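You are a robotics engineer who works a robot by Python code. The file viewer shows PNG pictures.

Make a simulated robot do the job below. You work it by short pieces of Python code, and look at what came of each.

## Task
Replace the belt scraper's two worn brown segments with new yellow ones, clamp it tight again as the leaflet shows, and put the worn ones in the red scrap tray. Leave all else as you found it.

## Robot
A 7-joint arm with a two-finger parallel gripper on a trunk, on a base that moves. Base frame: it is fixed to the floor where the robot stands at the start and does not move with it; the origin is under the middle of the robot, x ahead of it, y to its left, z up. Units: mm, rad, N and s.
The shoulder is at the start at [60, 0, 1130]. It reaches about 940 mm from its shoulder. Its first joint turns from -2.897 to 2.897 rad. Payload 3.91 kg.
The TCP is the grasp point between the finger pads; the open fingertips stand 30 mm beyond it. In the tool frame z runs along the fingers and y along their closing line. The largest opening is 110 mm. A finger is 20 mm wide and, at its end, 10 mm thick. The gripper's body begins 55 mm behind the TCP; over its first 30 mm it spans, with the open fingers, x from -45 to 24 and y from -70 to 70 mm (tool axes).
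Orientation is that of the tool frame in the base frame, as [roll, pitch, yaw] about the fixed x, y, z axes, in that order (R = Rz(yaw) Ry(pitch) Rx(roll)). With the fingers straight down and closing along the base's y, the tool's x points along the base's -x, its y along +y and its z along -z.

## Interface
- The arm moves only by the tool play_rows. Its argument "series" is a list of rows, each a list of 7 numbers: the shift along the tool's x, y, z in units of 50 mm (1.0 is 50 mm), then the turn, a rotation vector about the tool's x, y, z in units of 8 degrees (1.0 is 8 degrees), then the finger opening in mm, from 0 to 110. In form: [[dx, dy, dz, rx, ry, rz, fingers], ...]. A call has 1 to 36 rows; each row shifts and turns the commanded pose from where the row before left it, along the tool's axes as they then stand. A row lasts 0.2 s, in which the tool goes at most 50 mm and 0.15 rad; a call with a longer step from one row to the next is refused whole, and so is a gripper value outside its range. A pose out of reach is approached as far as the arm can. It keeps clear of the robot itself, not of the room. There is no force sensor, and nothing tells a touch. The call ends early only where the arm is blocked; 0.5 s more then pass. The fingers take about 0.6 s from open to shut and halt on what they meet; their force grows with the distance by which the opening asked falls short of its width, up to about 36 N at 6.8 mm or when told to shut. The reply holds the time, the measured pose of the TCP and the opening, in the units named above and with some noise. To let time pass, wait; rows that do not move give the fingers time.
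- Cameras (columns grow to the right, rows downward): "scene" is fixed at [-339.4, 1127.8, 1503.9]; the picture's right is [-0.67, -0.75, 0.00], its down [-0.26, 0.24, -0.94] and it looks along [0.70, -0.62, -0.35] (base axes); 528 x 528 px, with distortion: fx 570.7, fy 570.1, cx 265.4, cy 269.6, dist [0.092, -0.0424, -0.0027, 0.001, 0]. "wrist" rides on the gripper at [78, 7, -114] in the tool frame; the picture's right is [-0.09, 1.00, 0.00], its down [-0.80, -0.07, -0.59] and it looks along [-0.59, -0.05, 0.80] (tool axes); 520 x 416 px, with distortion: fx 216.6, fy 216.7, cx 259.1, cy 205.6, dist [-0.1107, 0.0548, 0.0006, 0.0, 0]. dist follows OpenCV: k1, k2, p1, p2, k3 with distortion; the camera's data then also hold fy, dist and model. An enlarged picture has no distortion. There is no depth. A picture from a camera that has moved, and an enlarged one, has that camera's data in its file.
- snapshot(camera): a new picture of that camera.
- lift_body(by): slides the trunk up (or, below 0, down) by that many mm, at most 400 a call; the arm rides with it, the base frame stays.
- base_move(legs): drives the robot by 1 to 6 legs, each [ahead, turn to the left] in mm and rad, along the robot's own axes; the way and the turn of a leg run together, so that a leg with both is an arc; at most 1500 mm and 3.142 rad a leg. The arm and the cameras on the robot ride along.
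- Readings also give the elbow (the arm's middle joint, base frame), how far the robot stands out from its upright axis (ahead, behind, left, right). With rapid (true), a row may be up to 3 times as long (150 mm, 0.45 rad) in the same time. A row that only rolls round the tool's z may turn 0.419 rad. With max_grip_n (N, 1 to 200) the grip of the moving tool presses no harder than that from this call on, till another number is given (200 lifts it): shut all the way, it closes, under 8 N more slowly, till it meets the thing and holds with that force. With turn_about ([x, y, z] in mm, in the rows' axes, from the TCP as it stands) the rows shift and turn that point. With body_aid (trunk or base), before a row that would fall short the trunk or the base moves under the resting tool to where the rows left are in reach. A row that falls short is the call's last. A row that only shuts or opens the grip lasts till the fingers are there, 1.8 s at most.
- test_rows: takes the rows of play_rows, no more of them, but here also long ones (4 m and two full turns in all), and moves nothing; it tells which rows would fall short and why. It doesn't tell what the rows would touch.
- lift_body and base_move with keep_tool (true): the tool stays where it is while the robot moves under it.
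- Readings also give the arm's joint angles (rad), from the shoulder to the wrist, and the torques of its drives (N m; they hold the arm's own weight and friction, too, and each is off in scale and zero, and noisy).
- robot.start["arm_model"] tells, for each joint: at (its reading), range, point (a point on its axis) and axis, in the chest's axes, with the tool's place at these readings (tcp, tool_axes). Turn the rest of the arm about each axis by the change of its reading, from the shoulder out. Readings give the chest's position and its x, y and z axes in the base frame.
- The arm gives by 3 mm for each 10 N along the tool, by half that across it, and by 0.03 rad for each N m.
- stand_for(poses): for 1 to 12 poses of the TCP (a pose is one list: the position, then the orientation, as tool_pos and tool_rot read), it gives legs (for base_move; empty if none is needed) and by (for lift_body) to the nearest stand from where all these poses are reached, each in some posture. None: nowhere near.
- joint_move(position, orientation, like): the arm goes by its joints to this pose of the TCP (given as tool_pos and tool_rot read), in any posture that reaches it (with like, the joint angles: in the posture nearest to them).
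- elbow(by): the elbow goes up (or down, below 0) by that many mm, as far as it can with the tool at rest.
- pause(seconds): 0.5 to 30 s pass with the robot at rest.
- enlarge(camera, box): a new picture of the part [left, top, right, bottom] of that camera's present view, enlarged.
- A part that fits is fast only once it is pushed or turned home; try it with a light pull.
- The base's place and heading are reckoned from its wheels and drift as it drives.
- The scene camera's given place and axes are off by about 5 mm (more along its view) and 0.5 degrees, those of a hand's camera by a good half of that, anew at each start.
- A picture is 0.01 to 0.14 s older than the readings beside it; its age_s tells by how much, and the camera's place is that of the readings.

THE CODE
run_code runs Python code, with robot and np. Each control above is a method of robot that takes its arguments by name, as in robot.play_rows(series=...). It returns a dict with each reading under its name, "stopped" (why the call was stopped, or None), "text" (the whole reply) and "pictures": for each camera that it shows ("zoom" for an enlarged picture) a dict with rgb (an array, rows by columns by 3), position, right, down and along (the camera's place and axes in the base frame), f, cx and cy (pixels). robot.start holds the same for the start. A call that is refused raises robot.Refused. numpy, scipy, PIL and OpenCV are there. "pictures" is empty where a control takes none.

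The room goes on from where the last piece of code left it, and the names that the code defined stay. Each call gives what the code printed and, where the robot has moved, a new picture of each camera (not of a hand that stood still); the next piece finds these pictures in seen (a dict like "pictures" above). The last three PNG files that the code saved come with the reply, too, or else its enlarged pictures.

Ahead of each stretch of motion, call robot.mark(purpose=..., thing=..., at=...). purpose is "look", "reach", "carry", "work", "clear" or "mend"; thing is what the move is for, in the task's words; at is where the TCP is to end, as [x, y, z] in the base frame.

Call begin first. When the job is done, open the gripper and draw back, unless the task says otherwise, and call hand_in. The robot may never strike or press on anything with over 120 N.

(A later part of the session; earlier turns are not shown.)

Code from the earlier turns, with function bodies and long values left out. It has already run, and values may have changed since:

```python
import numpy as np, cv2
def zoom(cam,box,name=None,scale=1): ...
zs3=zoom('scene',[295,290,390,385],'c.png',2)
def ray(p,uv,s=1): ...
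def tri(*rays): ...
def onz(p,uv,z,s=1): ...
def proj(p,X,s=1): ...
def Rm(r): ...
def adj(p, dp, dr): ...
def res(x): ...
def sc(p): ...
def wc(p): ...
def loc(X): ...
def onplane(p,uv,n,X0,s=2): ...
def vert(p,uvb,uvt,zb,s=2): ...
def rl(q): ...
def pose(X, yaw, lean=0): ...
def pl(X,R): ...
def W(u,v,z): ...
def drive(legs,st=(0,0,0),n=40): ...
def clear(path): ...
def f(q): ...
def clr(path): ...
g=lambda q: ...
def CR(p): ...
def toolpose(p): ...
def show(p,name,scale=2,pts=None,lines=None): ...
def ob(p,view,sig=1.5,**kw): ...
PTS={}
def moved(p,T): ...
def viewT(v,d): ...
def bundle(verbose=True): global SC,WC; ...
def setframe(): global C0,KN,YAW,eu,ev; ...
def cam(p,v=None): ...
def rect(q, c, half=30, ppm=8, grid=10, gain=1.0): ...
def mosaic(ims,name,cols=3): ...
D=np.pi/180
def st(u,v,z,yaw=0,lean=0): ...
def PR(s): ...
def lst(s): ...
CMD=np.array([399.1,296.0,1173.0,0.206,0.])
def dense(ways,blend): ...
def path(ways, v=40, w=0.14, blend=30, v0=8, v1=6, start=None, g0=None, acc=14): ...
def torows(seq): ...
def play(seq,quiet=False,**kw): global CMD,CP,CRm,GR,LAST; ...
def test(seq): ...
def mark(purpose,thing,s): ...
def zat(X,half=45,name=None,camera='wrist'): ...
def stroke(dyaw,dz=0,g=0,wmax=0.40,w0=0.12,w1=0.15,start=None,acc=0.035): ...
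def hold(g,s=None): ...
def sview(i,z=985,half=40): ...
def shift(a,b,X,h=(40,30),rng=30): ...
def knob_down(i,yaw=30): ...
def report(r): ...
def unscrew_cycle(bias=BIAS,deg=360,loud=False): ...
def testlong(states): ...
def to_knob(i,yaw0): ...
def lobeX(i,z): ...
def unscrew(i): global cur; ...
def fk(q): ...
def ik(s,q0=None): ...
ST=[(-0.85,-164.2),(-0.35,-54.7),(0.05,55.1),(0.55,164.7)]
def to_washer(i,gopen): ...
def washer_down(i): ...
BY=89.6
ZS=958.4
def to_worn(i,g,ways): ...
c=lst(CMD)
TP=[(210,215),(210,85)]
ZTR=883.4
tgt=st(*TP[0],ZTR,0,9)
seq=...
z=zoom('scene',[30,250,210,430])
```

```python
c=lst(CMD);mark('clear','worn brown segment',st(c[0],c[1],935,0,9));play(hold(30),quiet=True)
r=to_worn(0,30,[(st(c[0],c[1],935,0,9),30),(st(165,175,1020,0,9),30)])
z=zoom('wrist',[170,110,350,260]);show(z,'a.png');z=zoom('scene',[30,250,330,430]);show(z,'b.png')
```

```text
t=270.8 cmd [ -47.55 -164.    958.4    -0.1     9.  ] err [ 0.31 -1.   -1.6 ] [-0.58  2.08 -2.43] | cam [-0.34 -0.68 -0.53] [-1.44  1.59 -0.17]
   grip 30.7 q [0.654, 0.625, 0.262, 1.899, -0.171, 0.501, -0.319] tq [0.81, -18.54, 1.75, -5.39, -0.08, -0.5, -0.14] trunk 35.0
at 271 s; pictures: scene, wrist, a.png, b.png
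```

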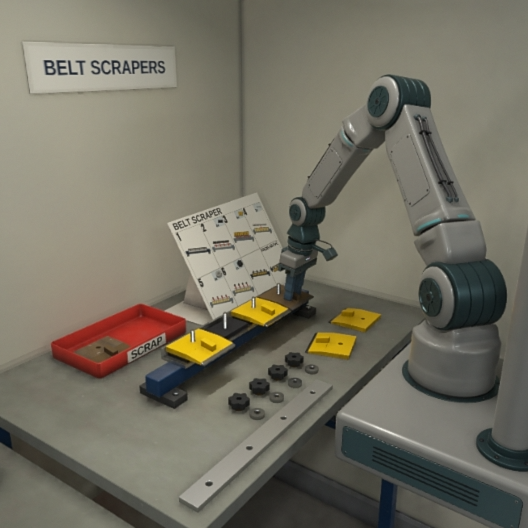

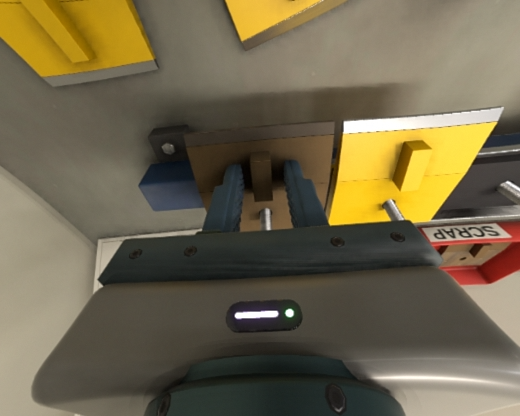

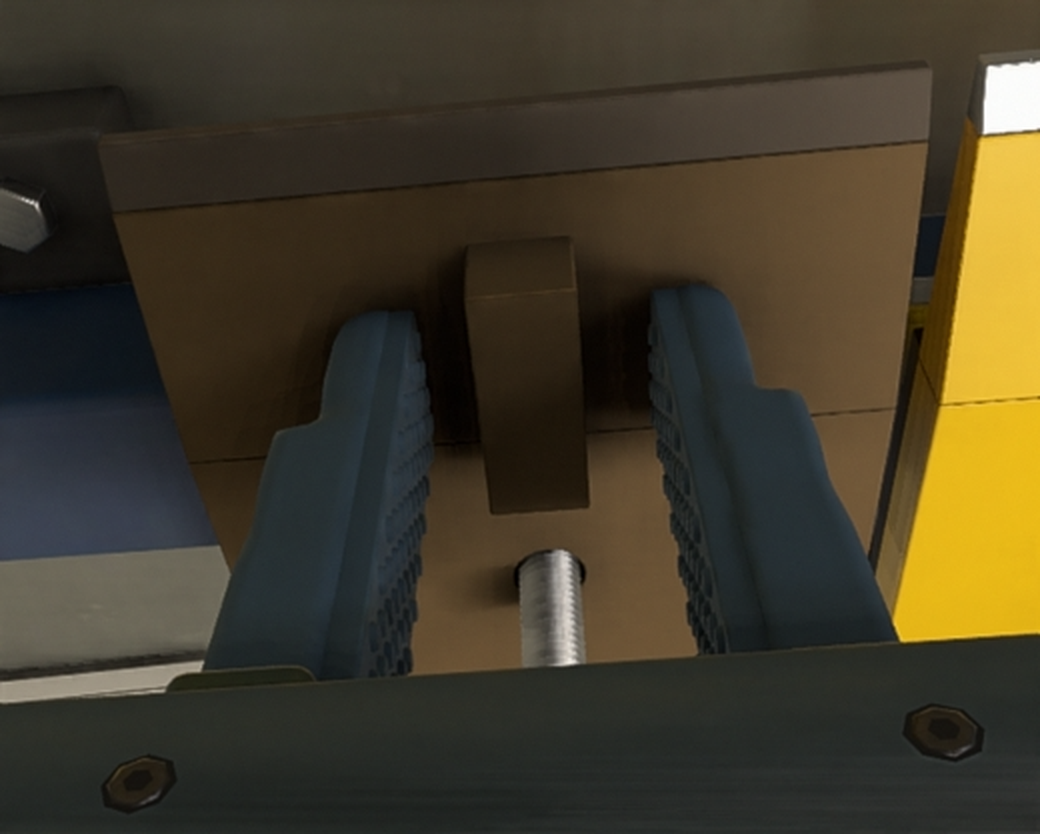

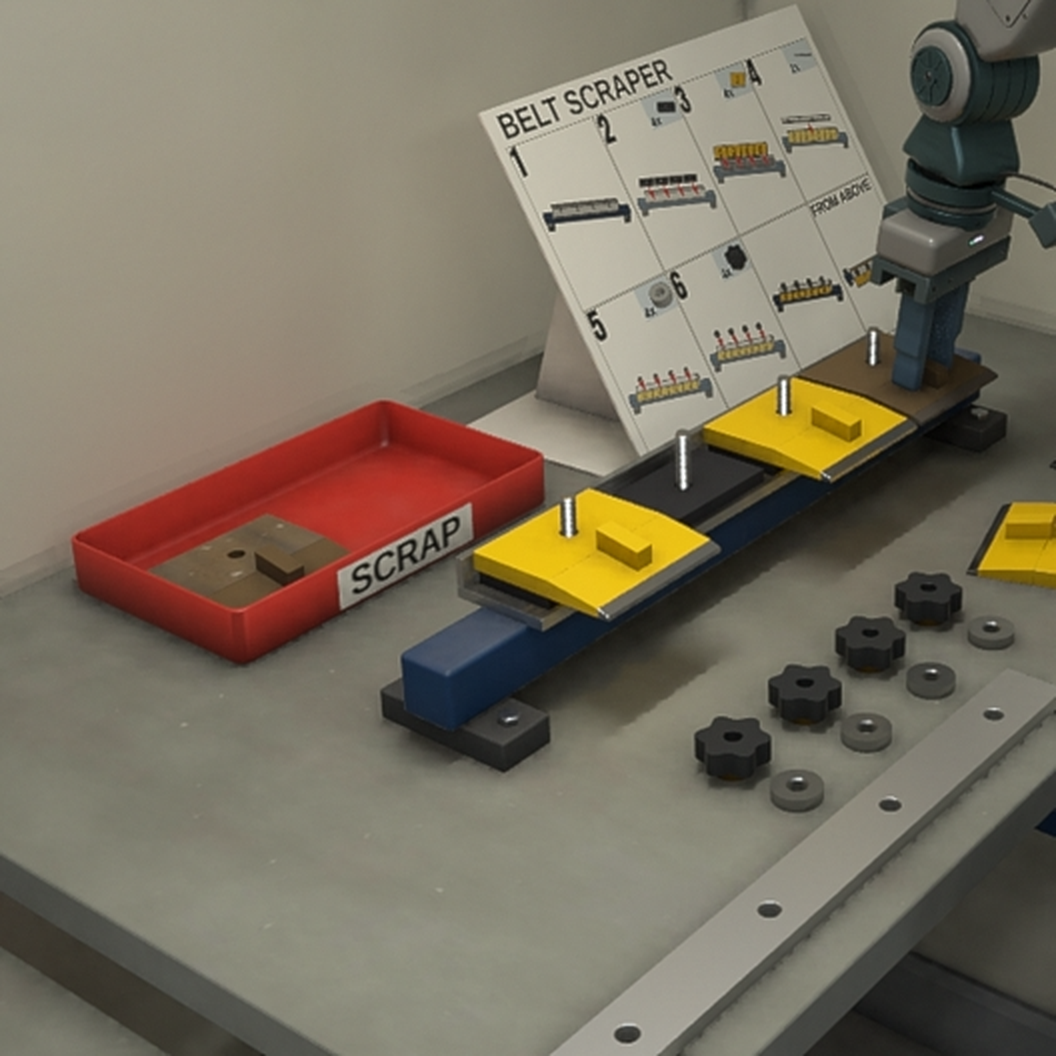

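```python
c=lst(CMD);TP[1]=(210,92);tgt=st(*TP[1],ZTR,0,9);mark('carry','worn brown segment',tgt)
r=play(hold(0),quiet=True);print(r['gripper_width']);assert 11<r['gripper_width']<15
seq=path([(st(c[0],c[1],1004,c[3],9),0)],v=13,v0=3,v1=13,acc=4)
seq+=path([(st(c[0],c[1],1020,0,9),0),(st(30,70,1020,0,9),0),(st(*TP[1],1005,0,9),0),(st(*TP[1],905,0,9),0),(tgt,0)],start=seq[-1][:5],v=42,blend=[8,70,50,5],v0=13,v1=3,acc=10)
print(len(seq));r=play(seq)
z=zoom('scene',[30,250,330,430]);show(z,'a.png')
sS=[sview(i,940,30) for i in(0,2)];show(sS[0],'b.png');show(sS[1],'c.png')
```

```text
13.1
22
t=276.3 cmd [210.   92.  883.4   0.    9. ] err [ 0.28 -2.19  0.5 ] [ 1.57 -1.92 -4.84] | cam [ 0.73 -1.82  0.9 ] [ 1.18 -2.1  -5.71]
   grip 13.2 q [0.012, 1.227, 0.202, 0.867, -0.244, 0.909, 0.166] tq [1.14, -27.88, 2.64, -6.84, 0.12, -0.16, -0.15] trunk 35.0
at 276 s; pictures: scene, wrist, a.png, b.png, c.png
```

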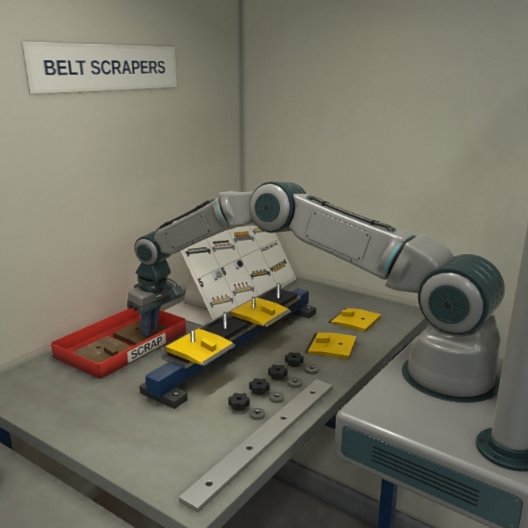

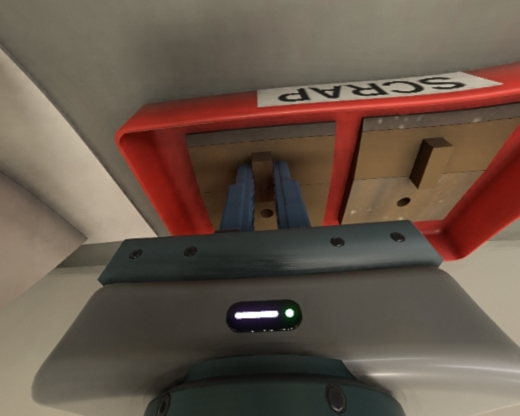

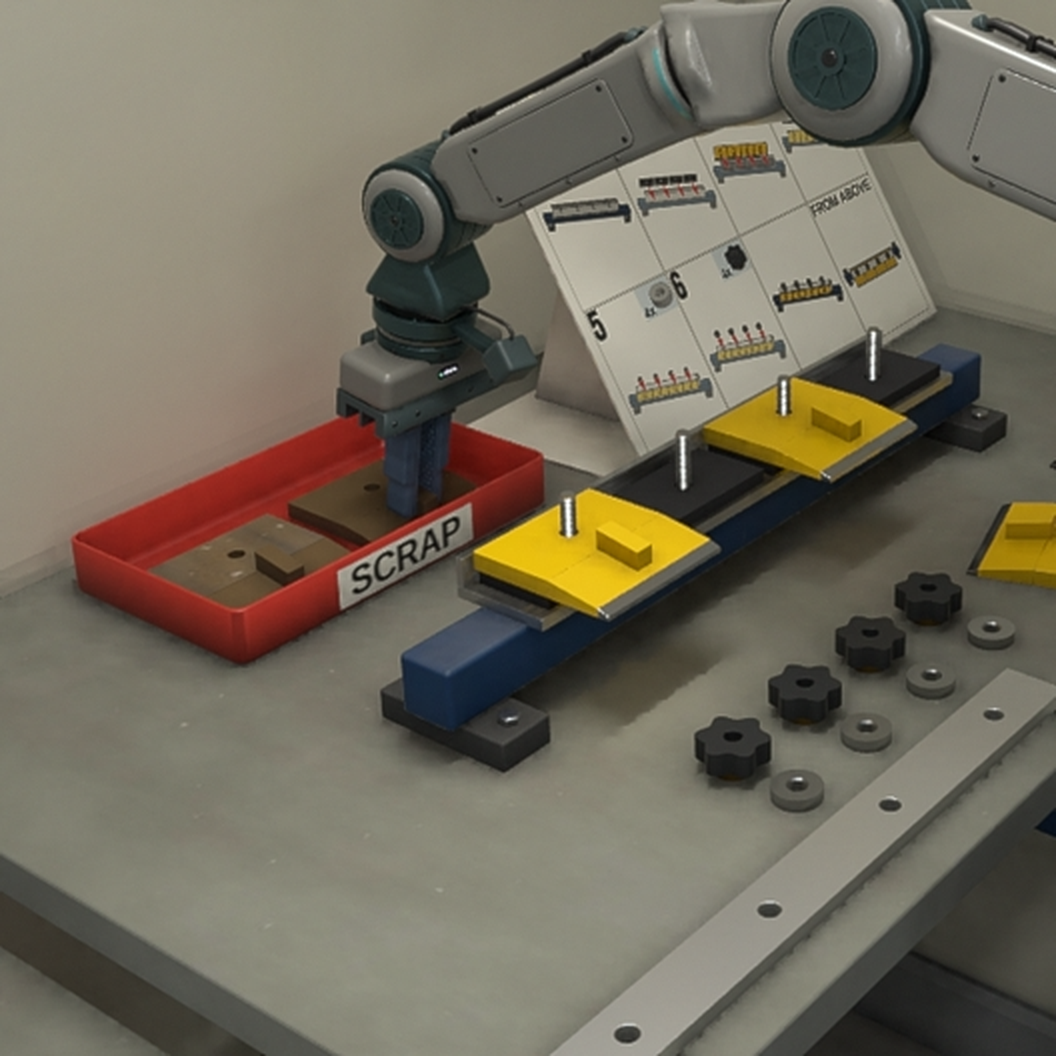

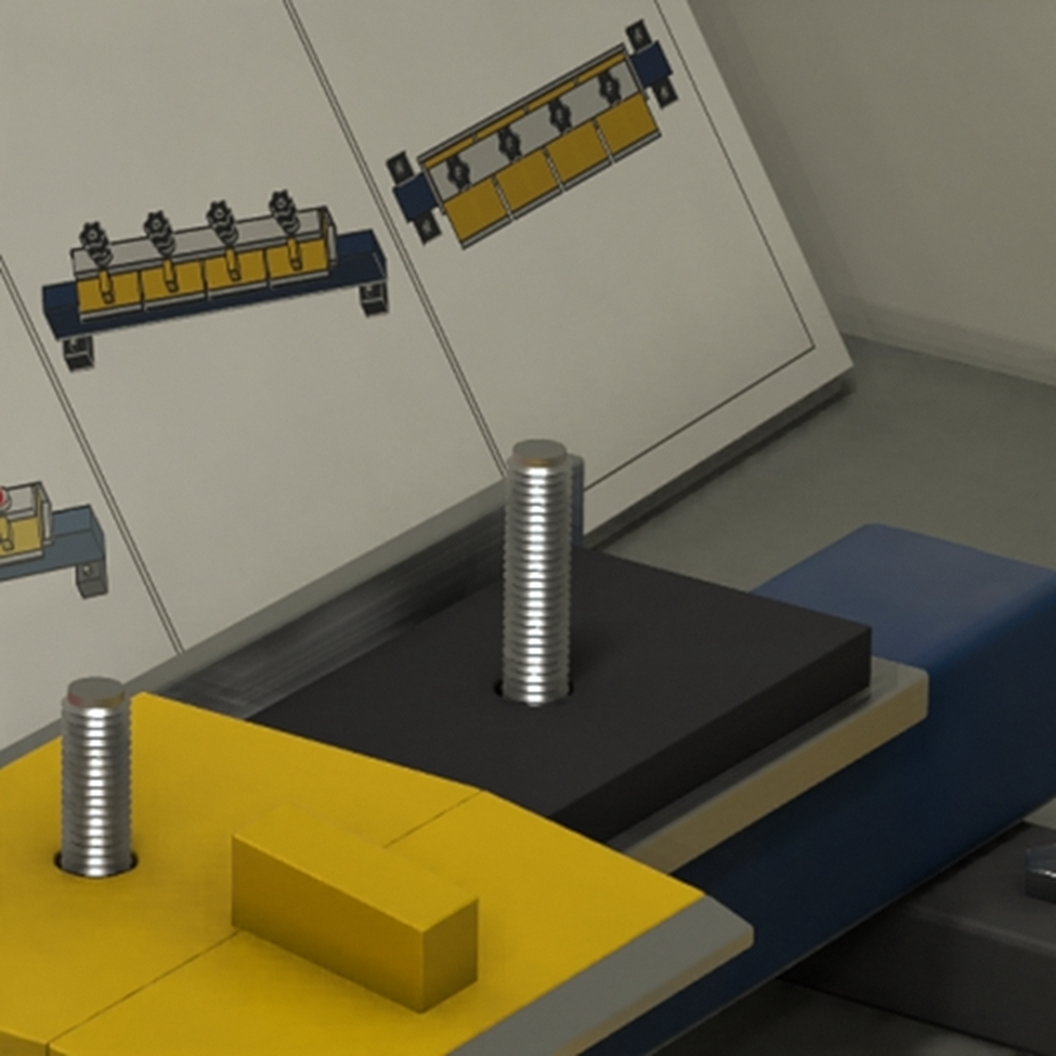

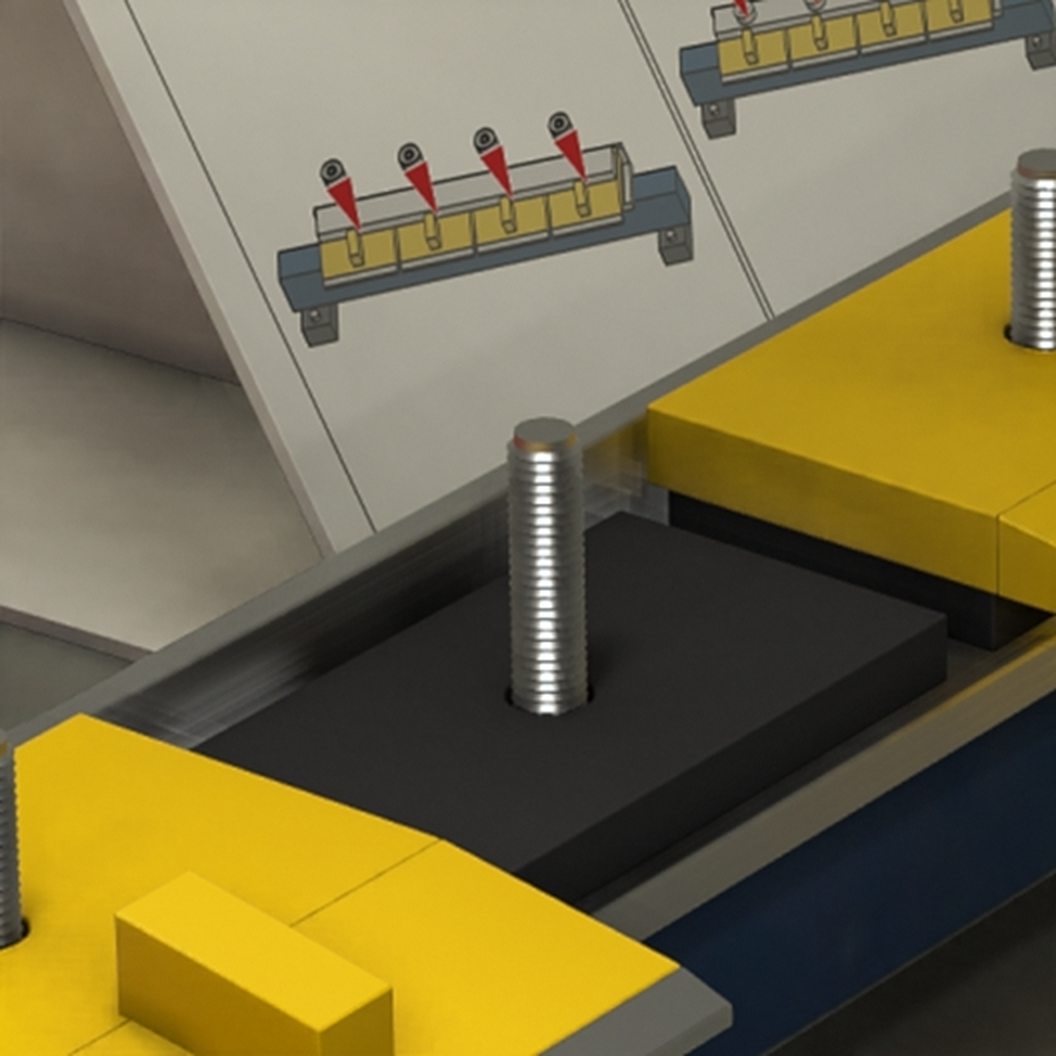

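```python
NEW={'B':((-197.1,-144.2),17.0),'A':((-178.1,-304.75),2.2)};ZN=880.7
def newpose(k,z):
    (u,v),a=NEW[k];return st(u+46.7*np.cos(a*D),v+0.8+46.7*np.sin(a*D),z,a,-9)
c=lst(CMD);mark('clear','worn brown segment',st(c[0],c[1],935,0,9));play(hold(30),quiet=True)
tgt=newpose('B',ZN);mark('reach','new yellow segment',tgt)
seq=path([(st(c[0],c[1],935,0,9),30),(st(165,80,1022,0,7),30),(st(-60,-60,1022,12,-4),30),(newpose('B',985),30),(newpose('B',905),30),(tgt,30)],v=45,blend=[15,50,50,40,5],v0=10,v1=3)
r=play(seq)
nb0=zoom('wrist',[150,20,380,220]);show(nb0,'a.png');z=zat(tgt[:3]-[0,0,20],40,'b.png','scene')
```

```text
t=280.7 cmd [-152.44 -129.75  880.7    17.     -9.  ] err [-0.86 -0.07  3.3 ] [ 2.03 -4.69 -6.88] | cam [0.48 0.28 2.88] [ 3.96 -5.7  -6.4 ]
   grip 29.9 q [0.543, 0.695, 0.166, 2.094, -0.426, 0.517, -0.328] tq [-0.11, -14.47, 1.27, -2.42, -0.07, -0.16, -0.03] trunk 35.0
at 281 s; pictures: scene, wrist, a.png, b.png
```

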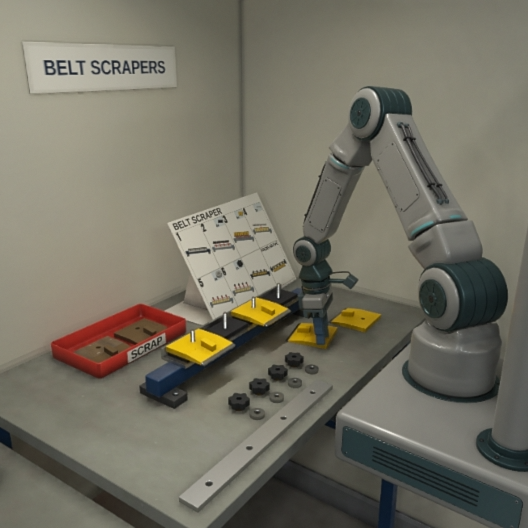

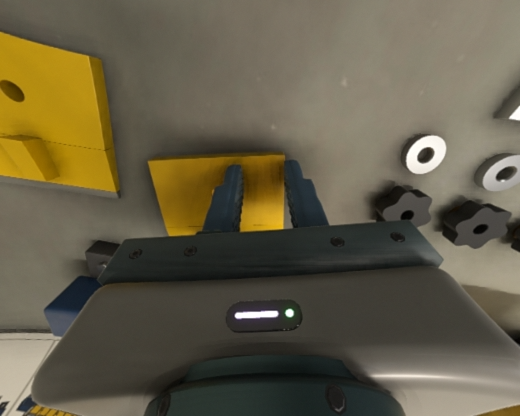

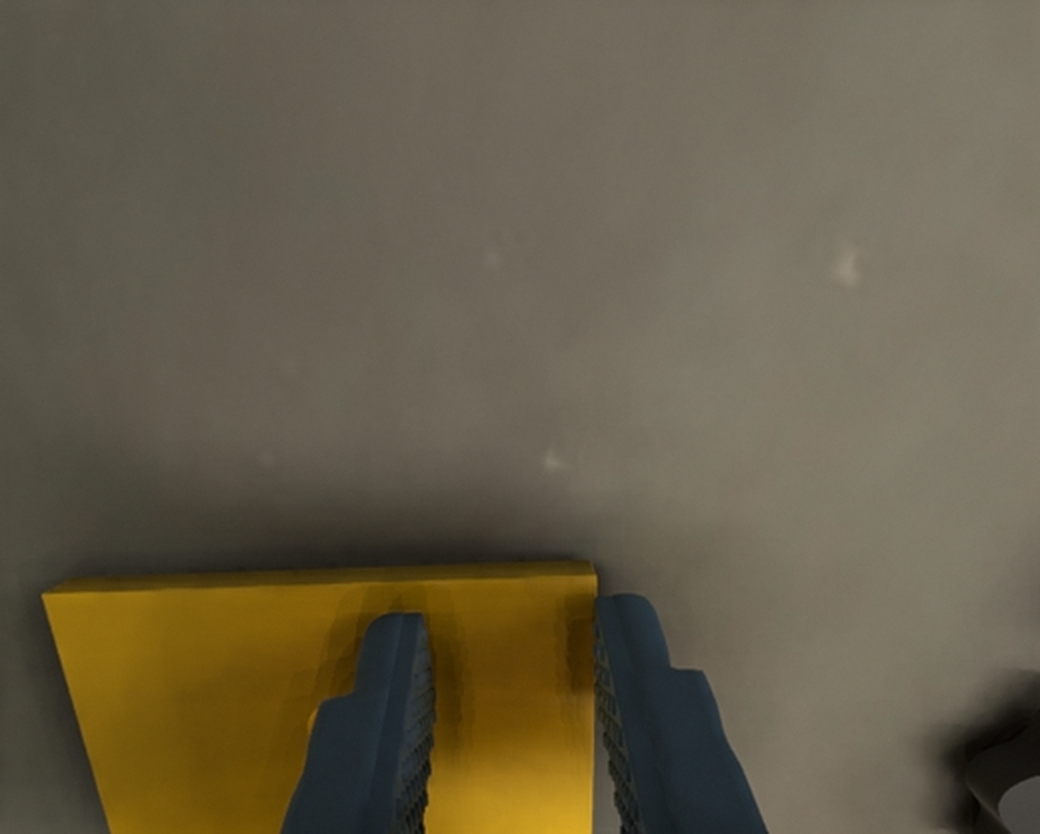

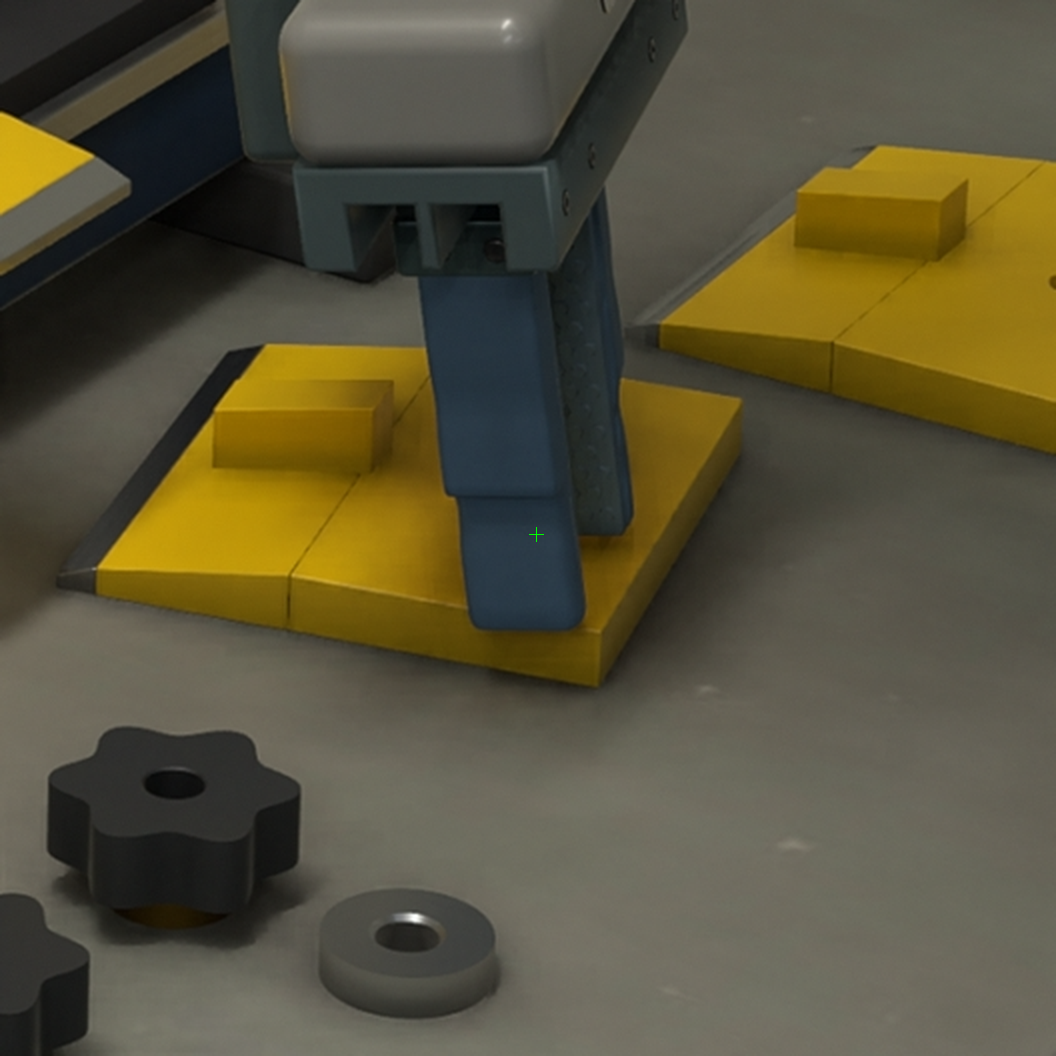

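```python
def segpose(c1,c2):
    c1=np.array(c1[:2]);c2=np.array(c2[:2]);e=c1-c2;L=np.linalg.norm(e);n=np.array([e[1],-e[0]])/L
    return (c1+c2)/2+30.3*n,np.degrees(np.arctan2(n[1],n[0])),L
print('old',segpose(loc(PTS['Bc1']),loc(PTS['Bc2'])),segpose(loc(PTS['Ac1']),loc(PTS['Ac2'])))
a=[loc(onz(sc(z),uv,851.65,2)) for uv in[(601,630),(742,400)]];print(a,segpose(*a))
b=[loc(onz(wc(nb0),uv,851.65,2)) for uv in[(597,575),(42,594)]];print(b,segpose(*b))
print('A tip corner',loc(onz(sc(z),(660,325),845.7,2)),loc(onz(sc(zs3),(402,350),845.7,2)))
print('knob1',loc(onz(sc(z),(174,783),861.4,2)),'washer1',loc(onz(sc(z),(408,932),847.6,2)))
zz=zoom('scene',[270,290,400,420]);show(zz,'a.png')
```

```text
old (array([-196.5 , -143.88]), np.float64(17.03376633443843), np.float64(103.12621372002249)) (array([-177.31, -304.7 ]), np.float64(2.221479547618934), np.float64(102.88214635352121))
[array([-172.51, -119.25,  851.65]), array([-148.32, -218.15,  851.65])] (array([-130.98, -161.5 ]), np.float64(13.747365106572724), np.float64(101.82162346834474))
[array([-173.14, -118.49,  851.65]), array([-148.63, -218.45,  851.65])] (array([-131.46, -161.26]), np.float64(13.776013746847717), np.float64(102.91497900876159))
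A tip corner [-113.33 -249.2   845.7 ] [-112.88 -250.11  845.7 ]
knob1 [-148.6   -10.53  861.4 ] washer1 [-195.66  -11.48  847.6 ]
at 281 s; pictures: a.png
```

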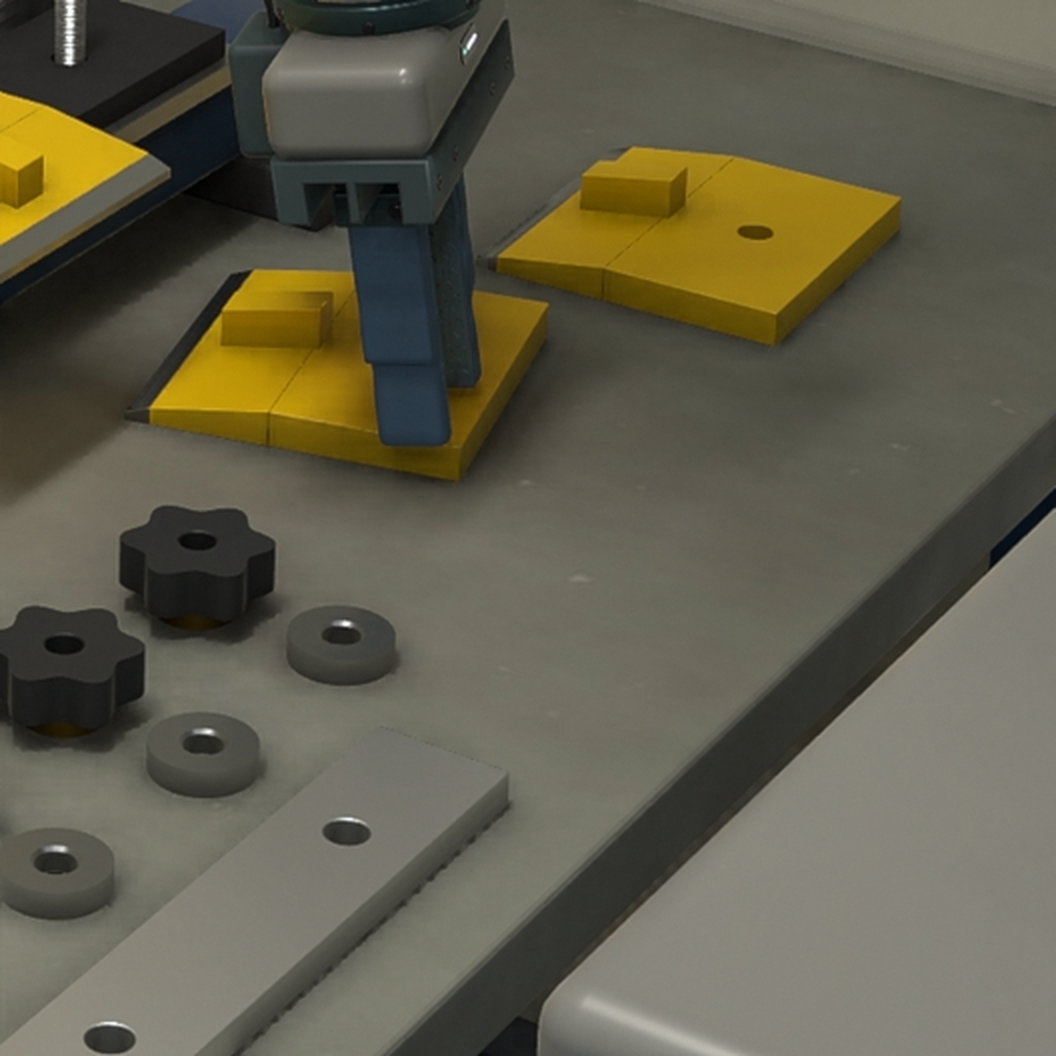

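```python
NEW['B']=((-131.8,-161.5),13.8);NEW['A']=((-177.9,-304.7),2.2)
c=lst(CMD);tgt=newpose('B',ZN);mark('mend','new yellow segment',tgt)
seq=path([(st(c[0],c[1],910,c[3],-9),30),(newpose('B',910),30),(tgt,30)],v=22,blend=[18,16],v0=8,v1=3,acc=8)
r=play(seq)
nb0=zoom('wrist',[150,20,380,220]);show(nb0,'a.png');z=zat(tgt[:3]-[0,0,0],40,'b.png','scene')
```

```text
t=282.6 cmd [ -86.45 -149.56  880.7    13.8    -9.  ] err [-0.48 -1.88  2.3 ] [ 0.89 -1.92  0.99] | cam [-0.54 -0.38  2.73] [ 3.97 -4.99 -0.43]
   grip 30.0 q [0.534, 0.792, 0.187, 1.85, -0.368, 0.665, -0.342] tq [-0.07, -17.31, 1.91, -3.15, 0.07, -0.36, -0.04] trunk 35.0
at 283 s; pictures: scene, wrist, a.png, b.png
```

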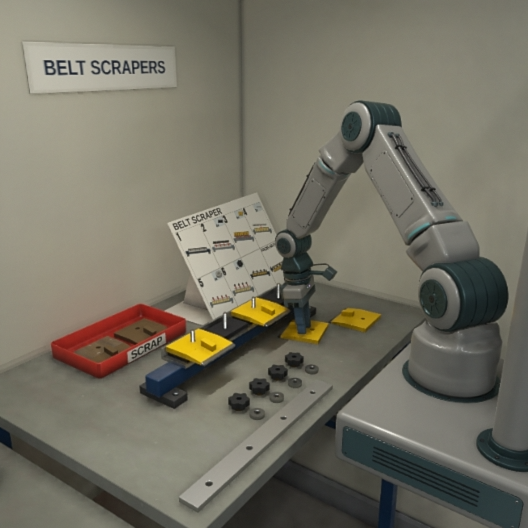

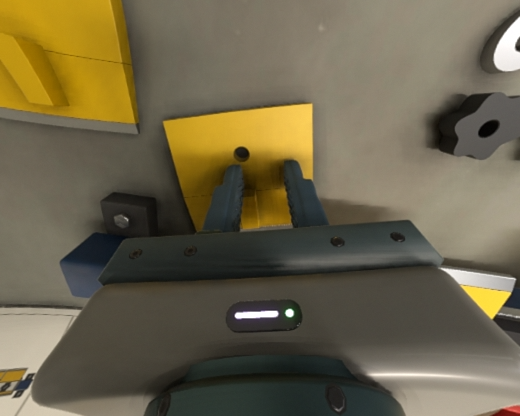

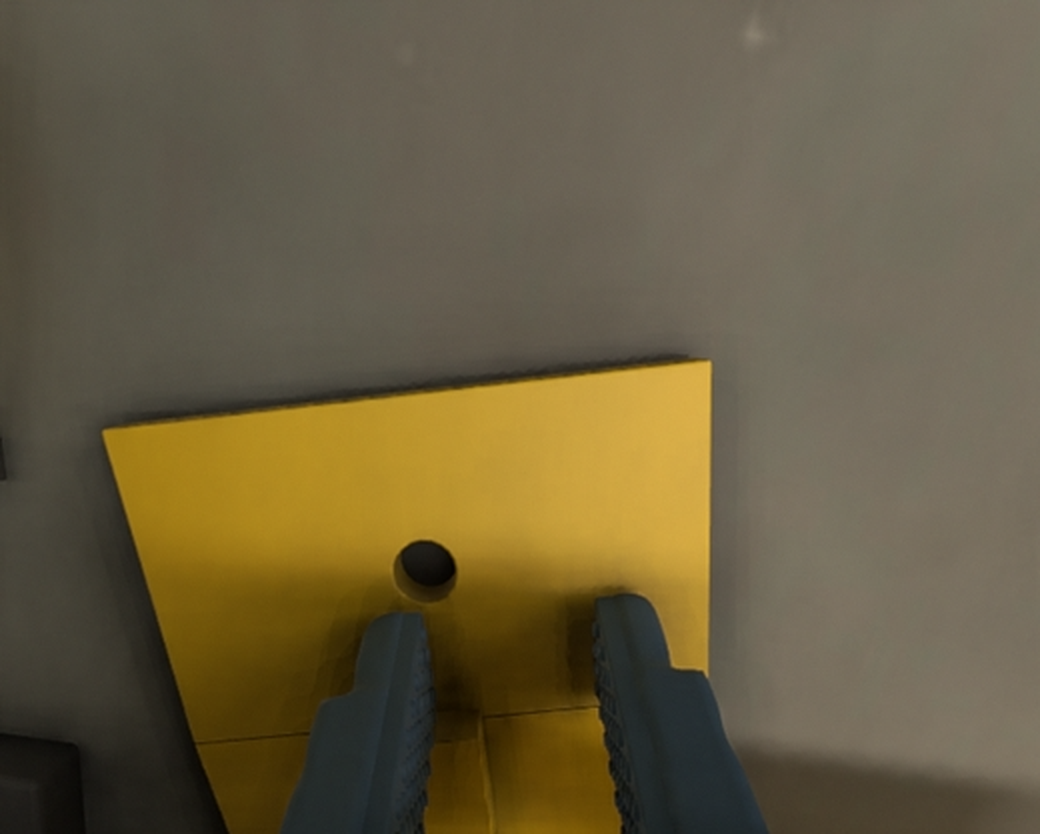

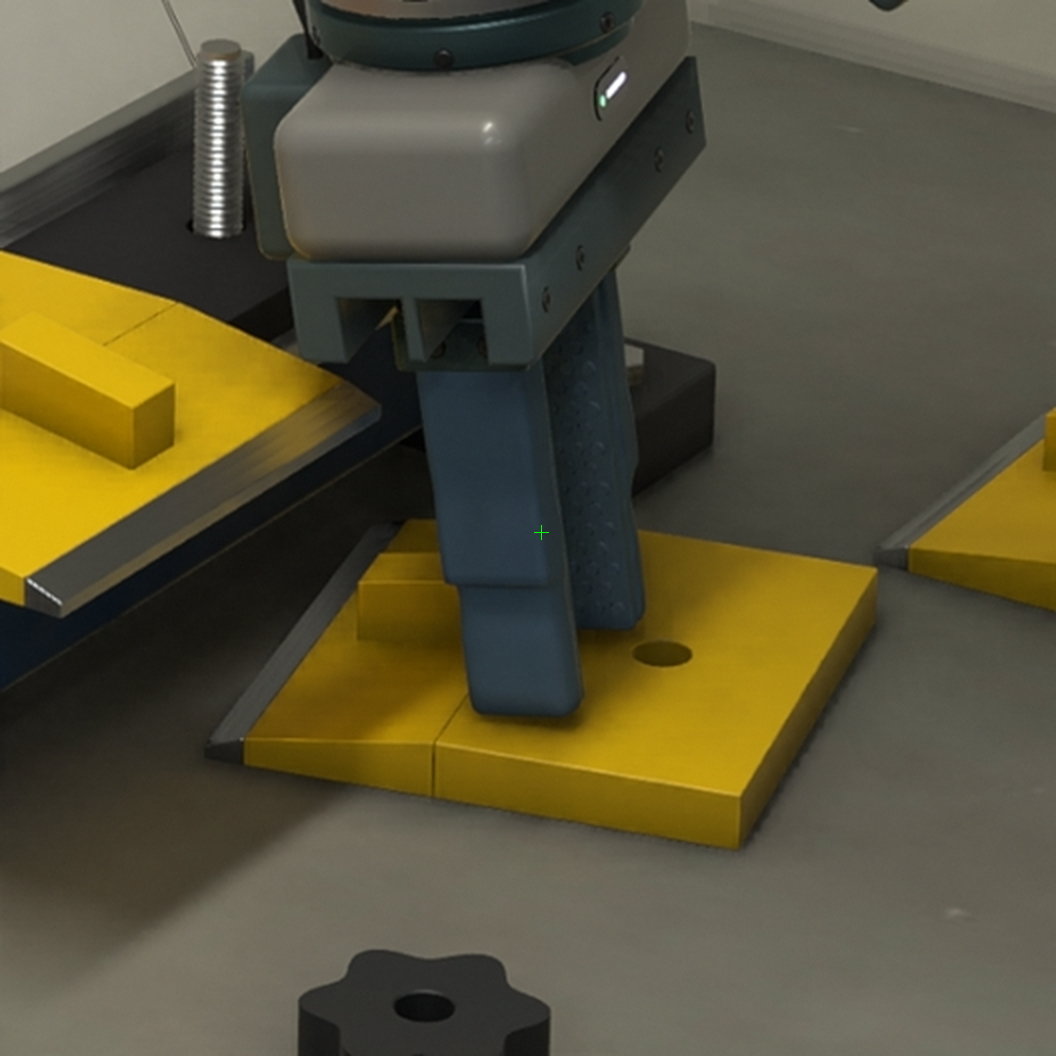

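```python
a=[loc(onz(sc(z),uv,851.65,2)) for uv in[(741,795),(877,570),(662,653)]];print(a,segpose(*a[:2]))
b=[loc(onz(wc(nb0),uv,851.65,2)) for uv in[(711,361),(103,431),(425,571)]];print(b,segpose(*b[:2]))
print(z['age_s'],nb0['age_s'])
r=robot.pause(seconds=0.5);report(r)
nb1=zoom('wrist',[150,20,380,220]);show(nb1,'a.png')
print(np.abs(nb1['rgb'].astype(int)-nb0['rgb']).mean(),(np.abs(nb1['rgb'].astype(int)-nb0['rgb']).max(2)>40).sum())
zz=zoom('scene',[230,270,400,420]);show(zz,'b.png')
```

```text
[array([-144.76, -127.31,  851.65]), array([-118.6 , -225.99,  851.65]), array([-102.76, -169.36,  851.65])] (array([-102.39, -168.89]), np.float64(14.846789260536564), np.float64(102.09102244912354))
[array([-144.97, -126.87,  851.65]), array([-118.75, -225.95,  851.65]), array([-103.5 , -169.08,  851.65])] (array([-102.57, -168.66]), np.float64(14.824186644862987), np.float64(102.48798915972034))
0.067 0.064
t=283.1 cmd [ -86.45 -149.56  880.7    13.8    -9.  ] err [-0.48 -1.88  2.3 ] [ 0.89 -1.92  0.99] | cam [-0.55 -0.4   2.62] [ 3.85 -4.93 -0.41]
   grip 30.0 q [0.534, 0.792, 0.187, 1.852, -0.368, 0.665, -0.342] tq [-0.01, -17.6, 2.19, -3.21, 0.04, -0.36, -0.07] trunk 35.0 
1.1893147020844863 0
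at 283 s; pictures: scene, wrist, a.png, b.png
```

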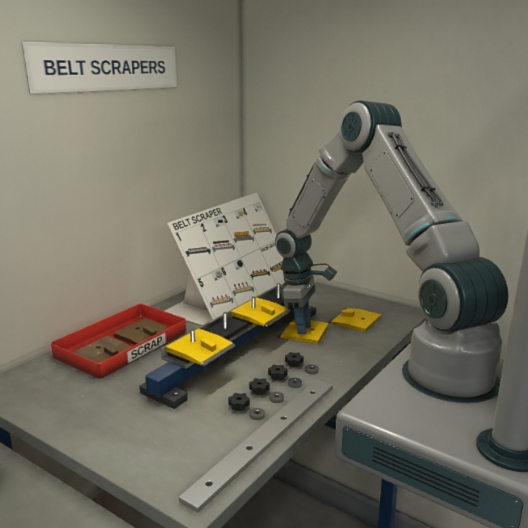

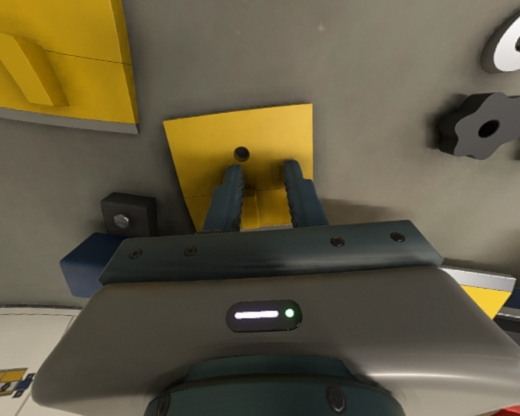

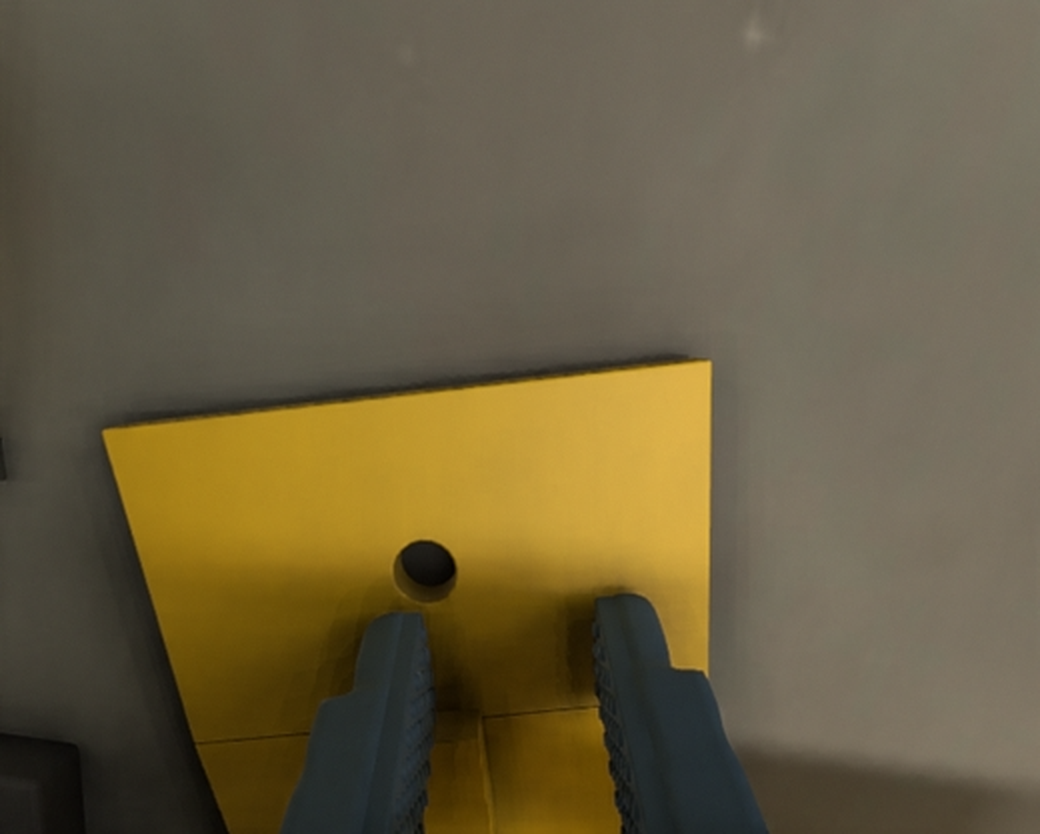

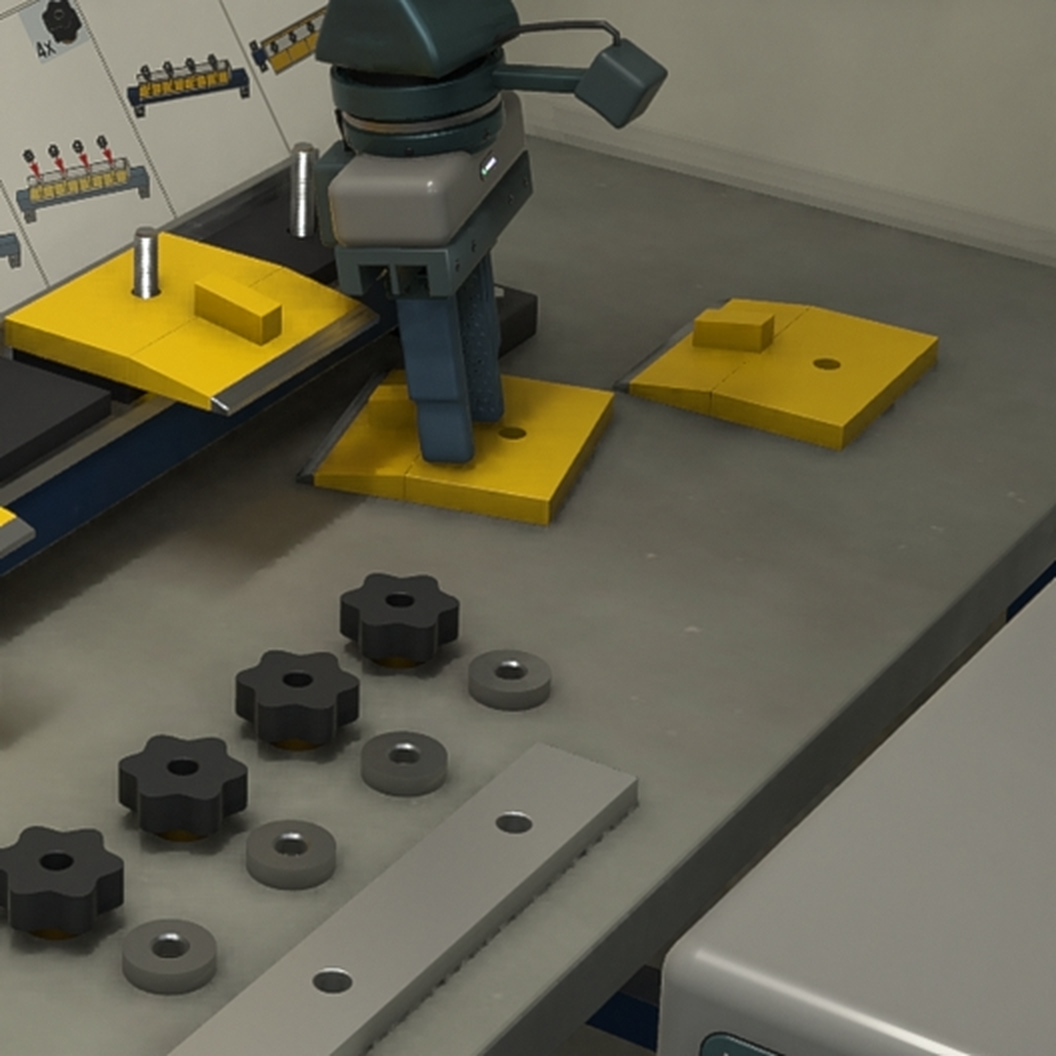

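```python
NEW['B']=((-103.1,-169.2),14.8)
def tippose(k,along,ztip,lean):
    (u,v),a=NEW[k];al=along-30*np.sin(lean*D);return st(u+al*np.cos(a*D),v+0.8+al*np.sin(a*D),ztip+30*np.cos(lean*D),a,lean)
c=lst(CMD);tgt=tippose('B',12,860,0);mark('mend','new yellow segment',tgt)
seq=path([(st(c[0]-1.5,c[1],890,c[3],-8),30),(tgt,30)],v=12,w=0.07,blend=4,v0=6,v1=4,acc=8)
r=play(seq)
nb1=zoom('wrist',[150,20,380,220]);show(nb1,'a.png');z=zat(tgt[:3],40,'b.png','scene')
```

```text
t=284.4 cmd [ -91.5  -165.33  890.     14.8     0.  ] err [ 0.34 -1.66  0.1 ] [ 0.78  3.31 -3.4 ] | cam [-0.01 -1.34 -0.07] [ 3.36  4.09 -3.43]
   grip 30.4 q [0.66, 0.747, 0.246, 1.932, -0.347, 0.508, -0.442] tq [0.58, -20.08, 2.94, -3.84, 0.14, -0.12, -0.12] trunk 35.0
at 284 s; pictures: scene, wrist, a.png, b.png
```

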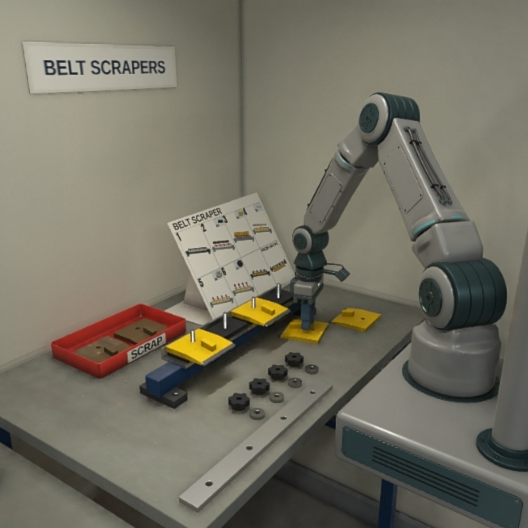

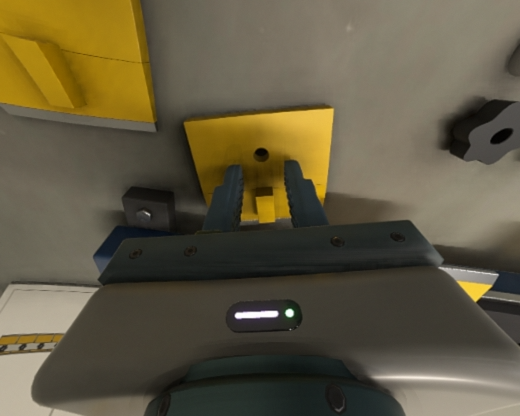

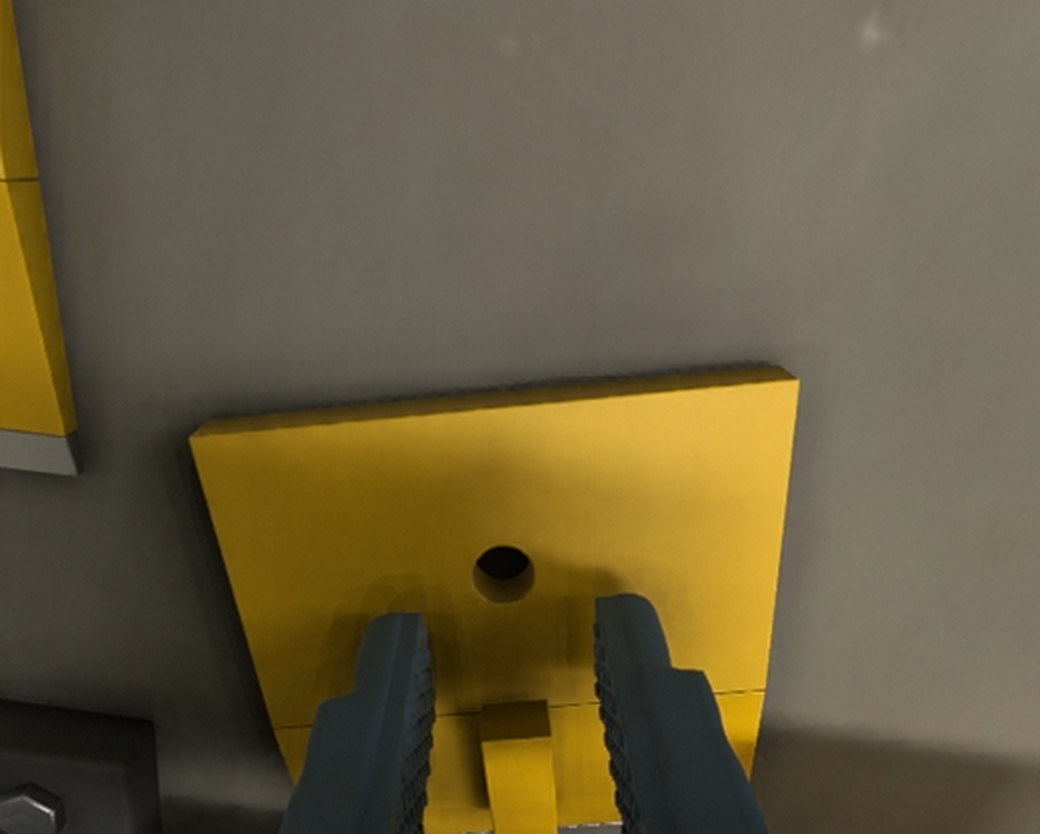

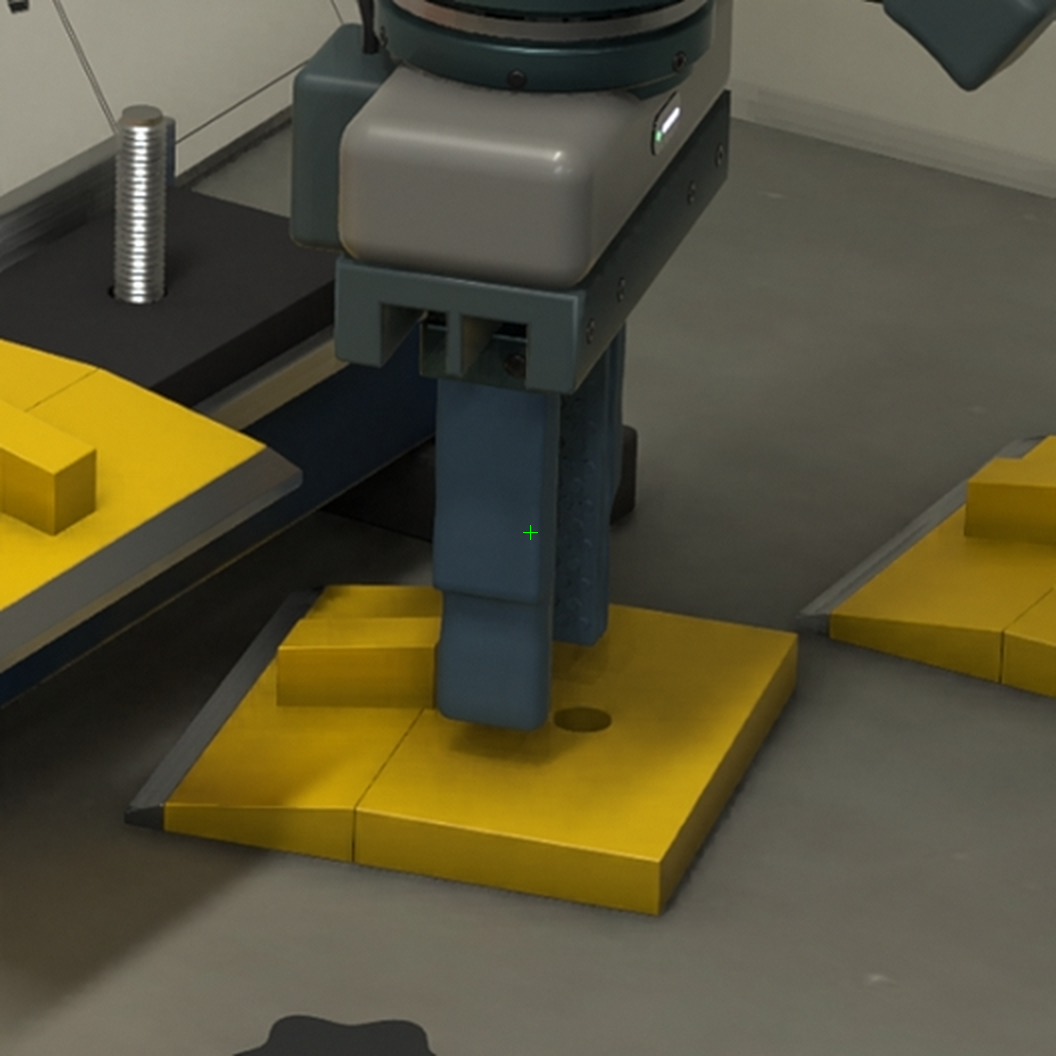

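```python
h=loc(onz(sc(z),(582,720),851.65,2));h2=loc(onz(wc(nb1),(503.5,574),851.65,2));print(h,h2)
assert np.linalg.norm(h[:2]-[-102.76,-169.36])<1.5
tgt=tippose('B',39.5,853.0,0);mark('reach','new yellow segment',tgt)
r=play(path([(tippose('B',30,858,0),30),(tgt,30)],v=10,blend=5,v0=6,v1=3,acc=6))
nb1=zoom('wrist',[150,20,380,220]);show(nb1,'a.png');z=zat(tgt[:3],40,'b.png','scene')
```

```text
[-102.8  -168.76  851.65] [-103.21 -170.19  851.65]
t=285.6 cmd [ -64.91 -158.31  883.     14.8     0.  ] err [ 0.3  -1.44 -0.3 ] [ 0.78  3.31 -3.4 ] | cam [-0.02 -1.49  0.16] [ 3.77  2.52 -5.22]
   grip 30.4 q [0.614, 0.792, 0.243, 1.855, -0.34, 0.539, -0.417] tq [0.12, -21.05, 2.64, -4.49, 0.08, 0.04, -0.05] trunk 35.0
at 286 s; pictures: scene, wrist, a.png, b.png
```

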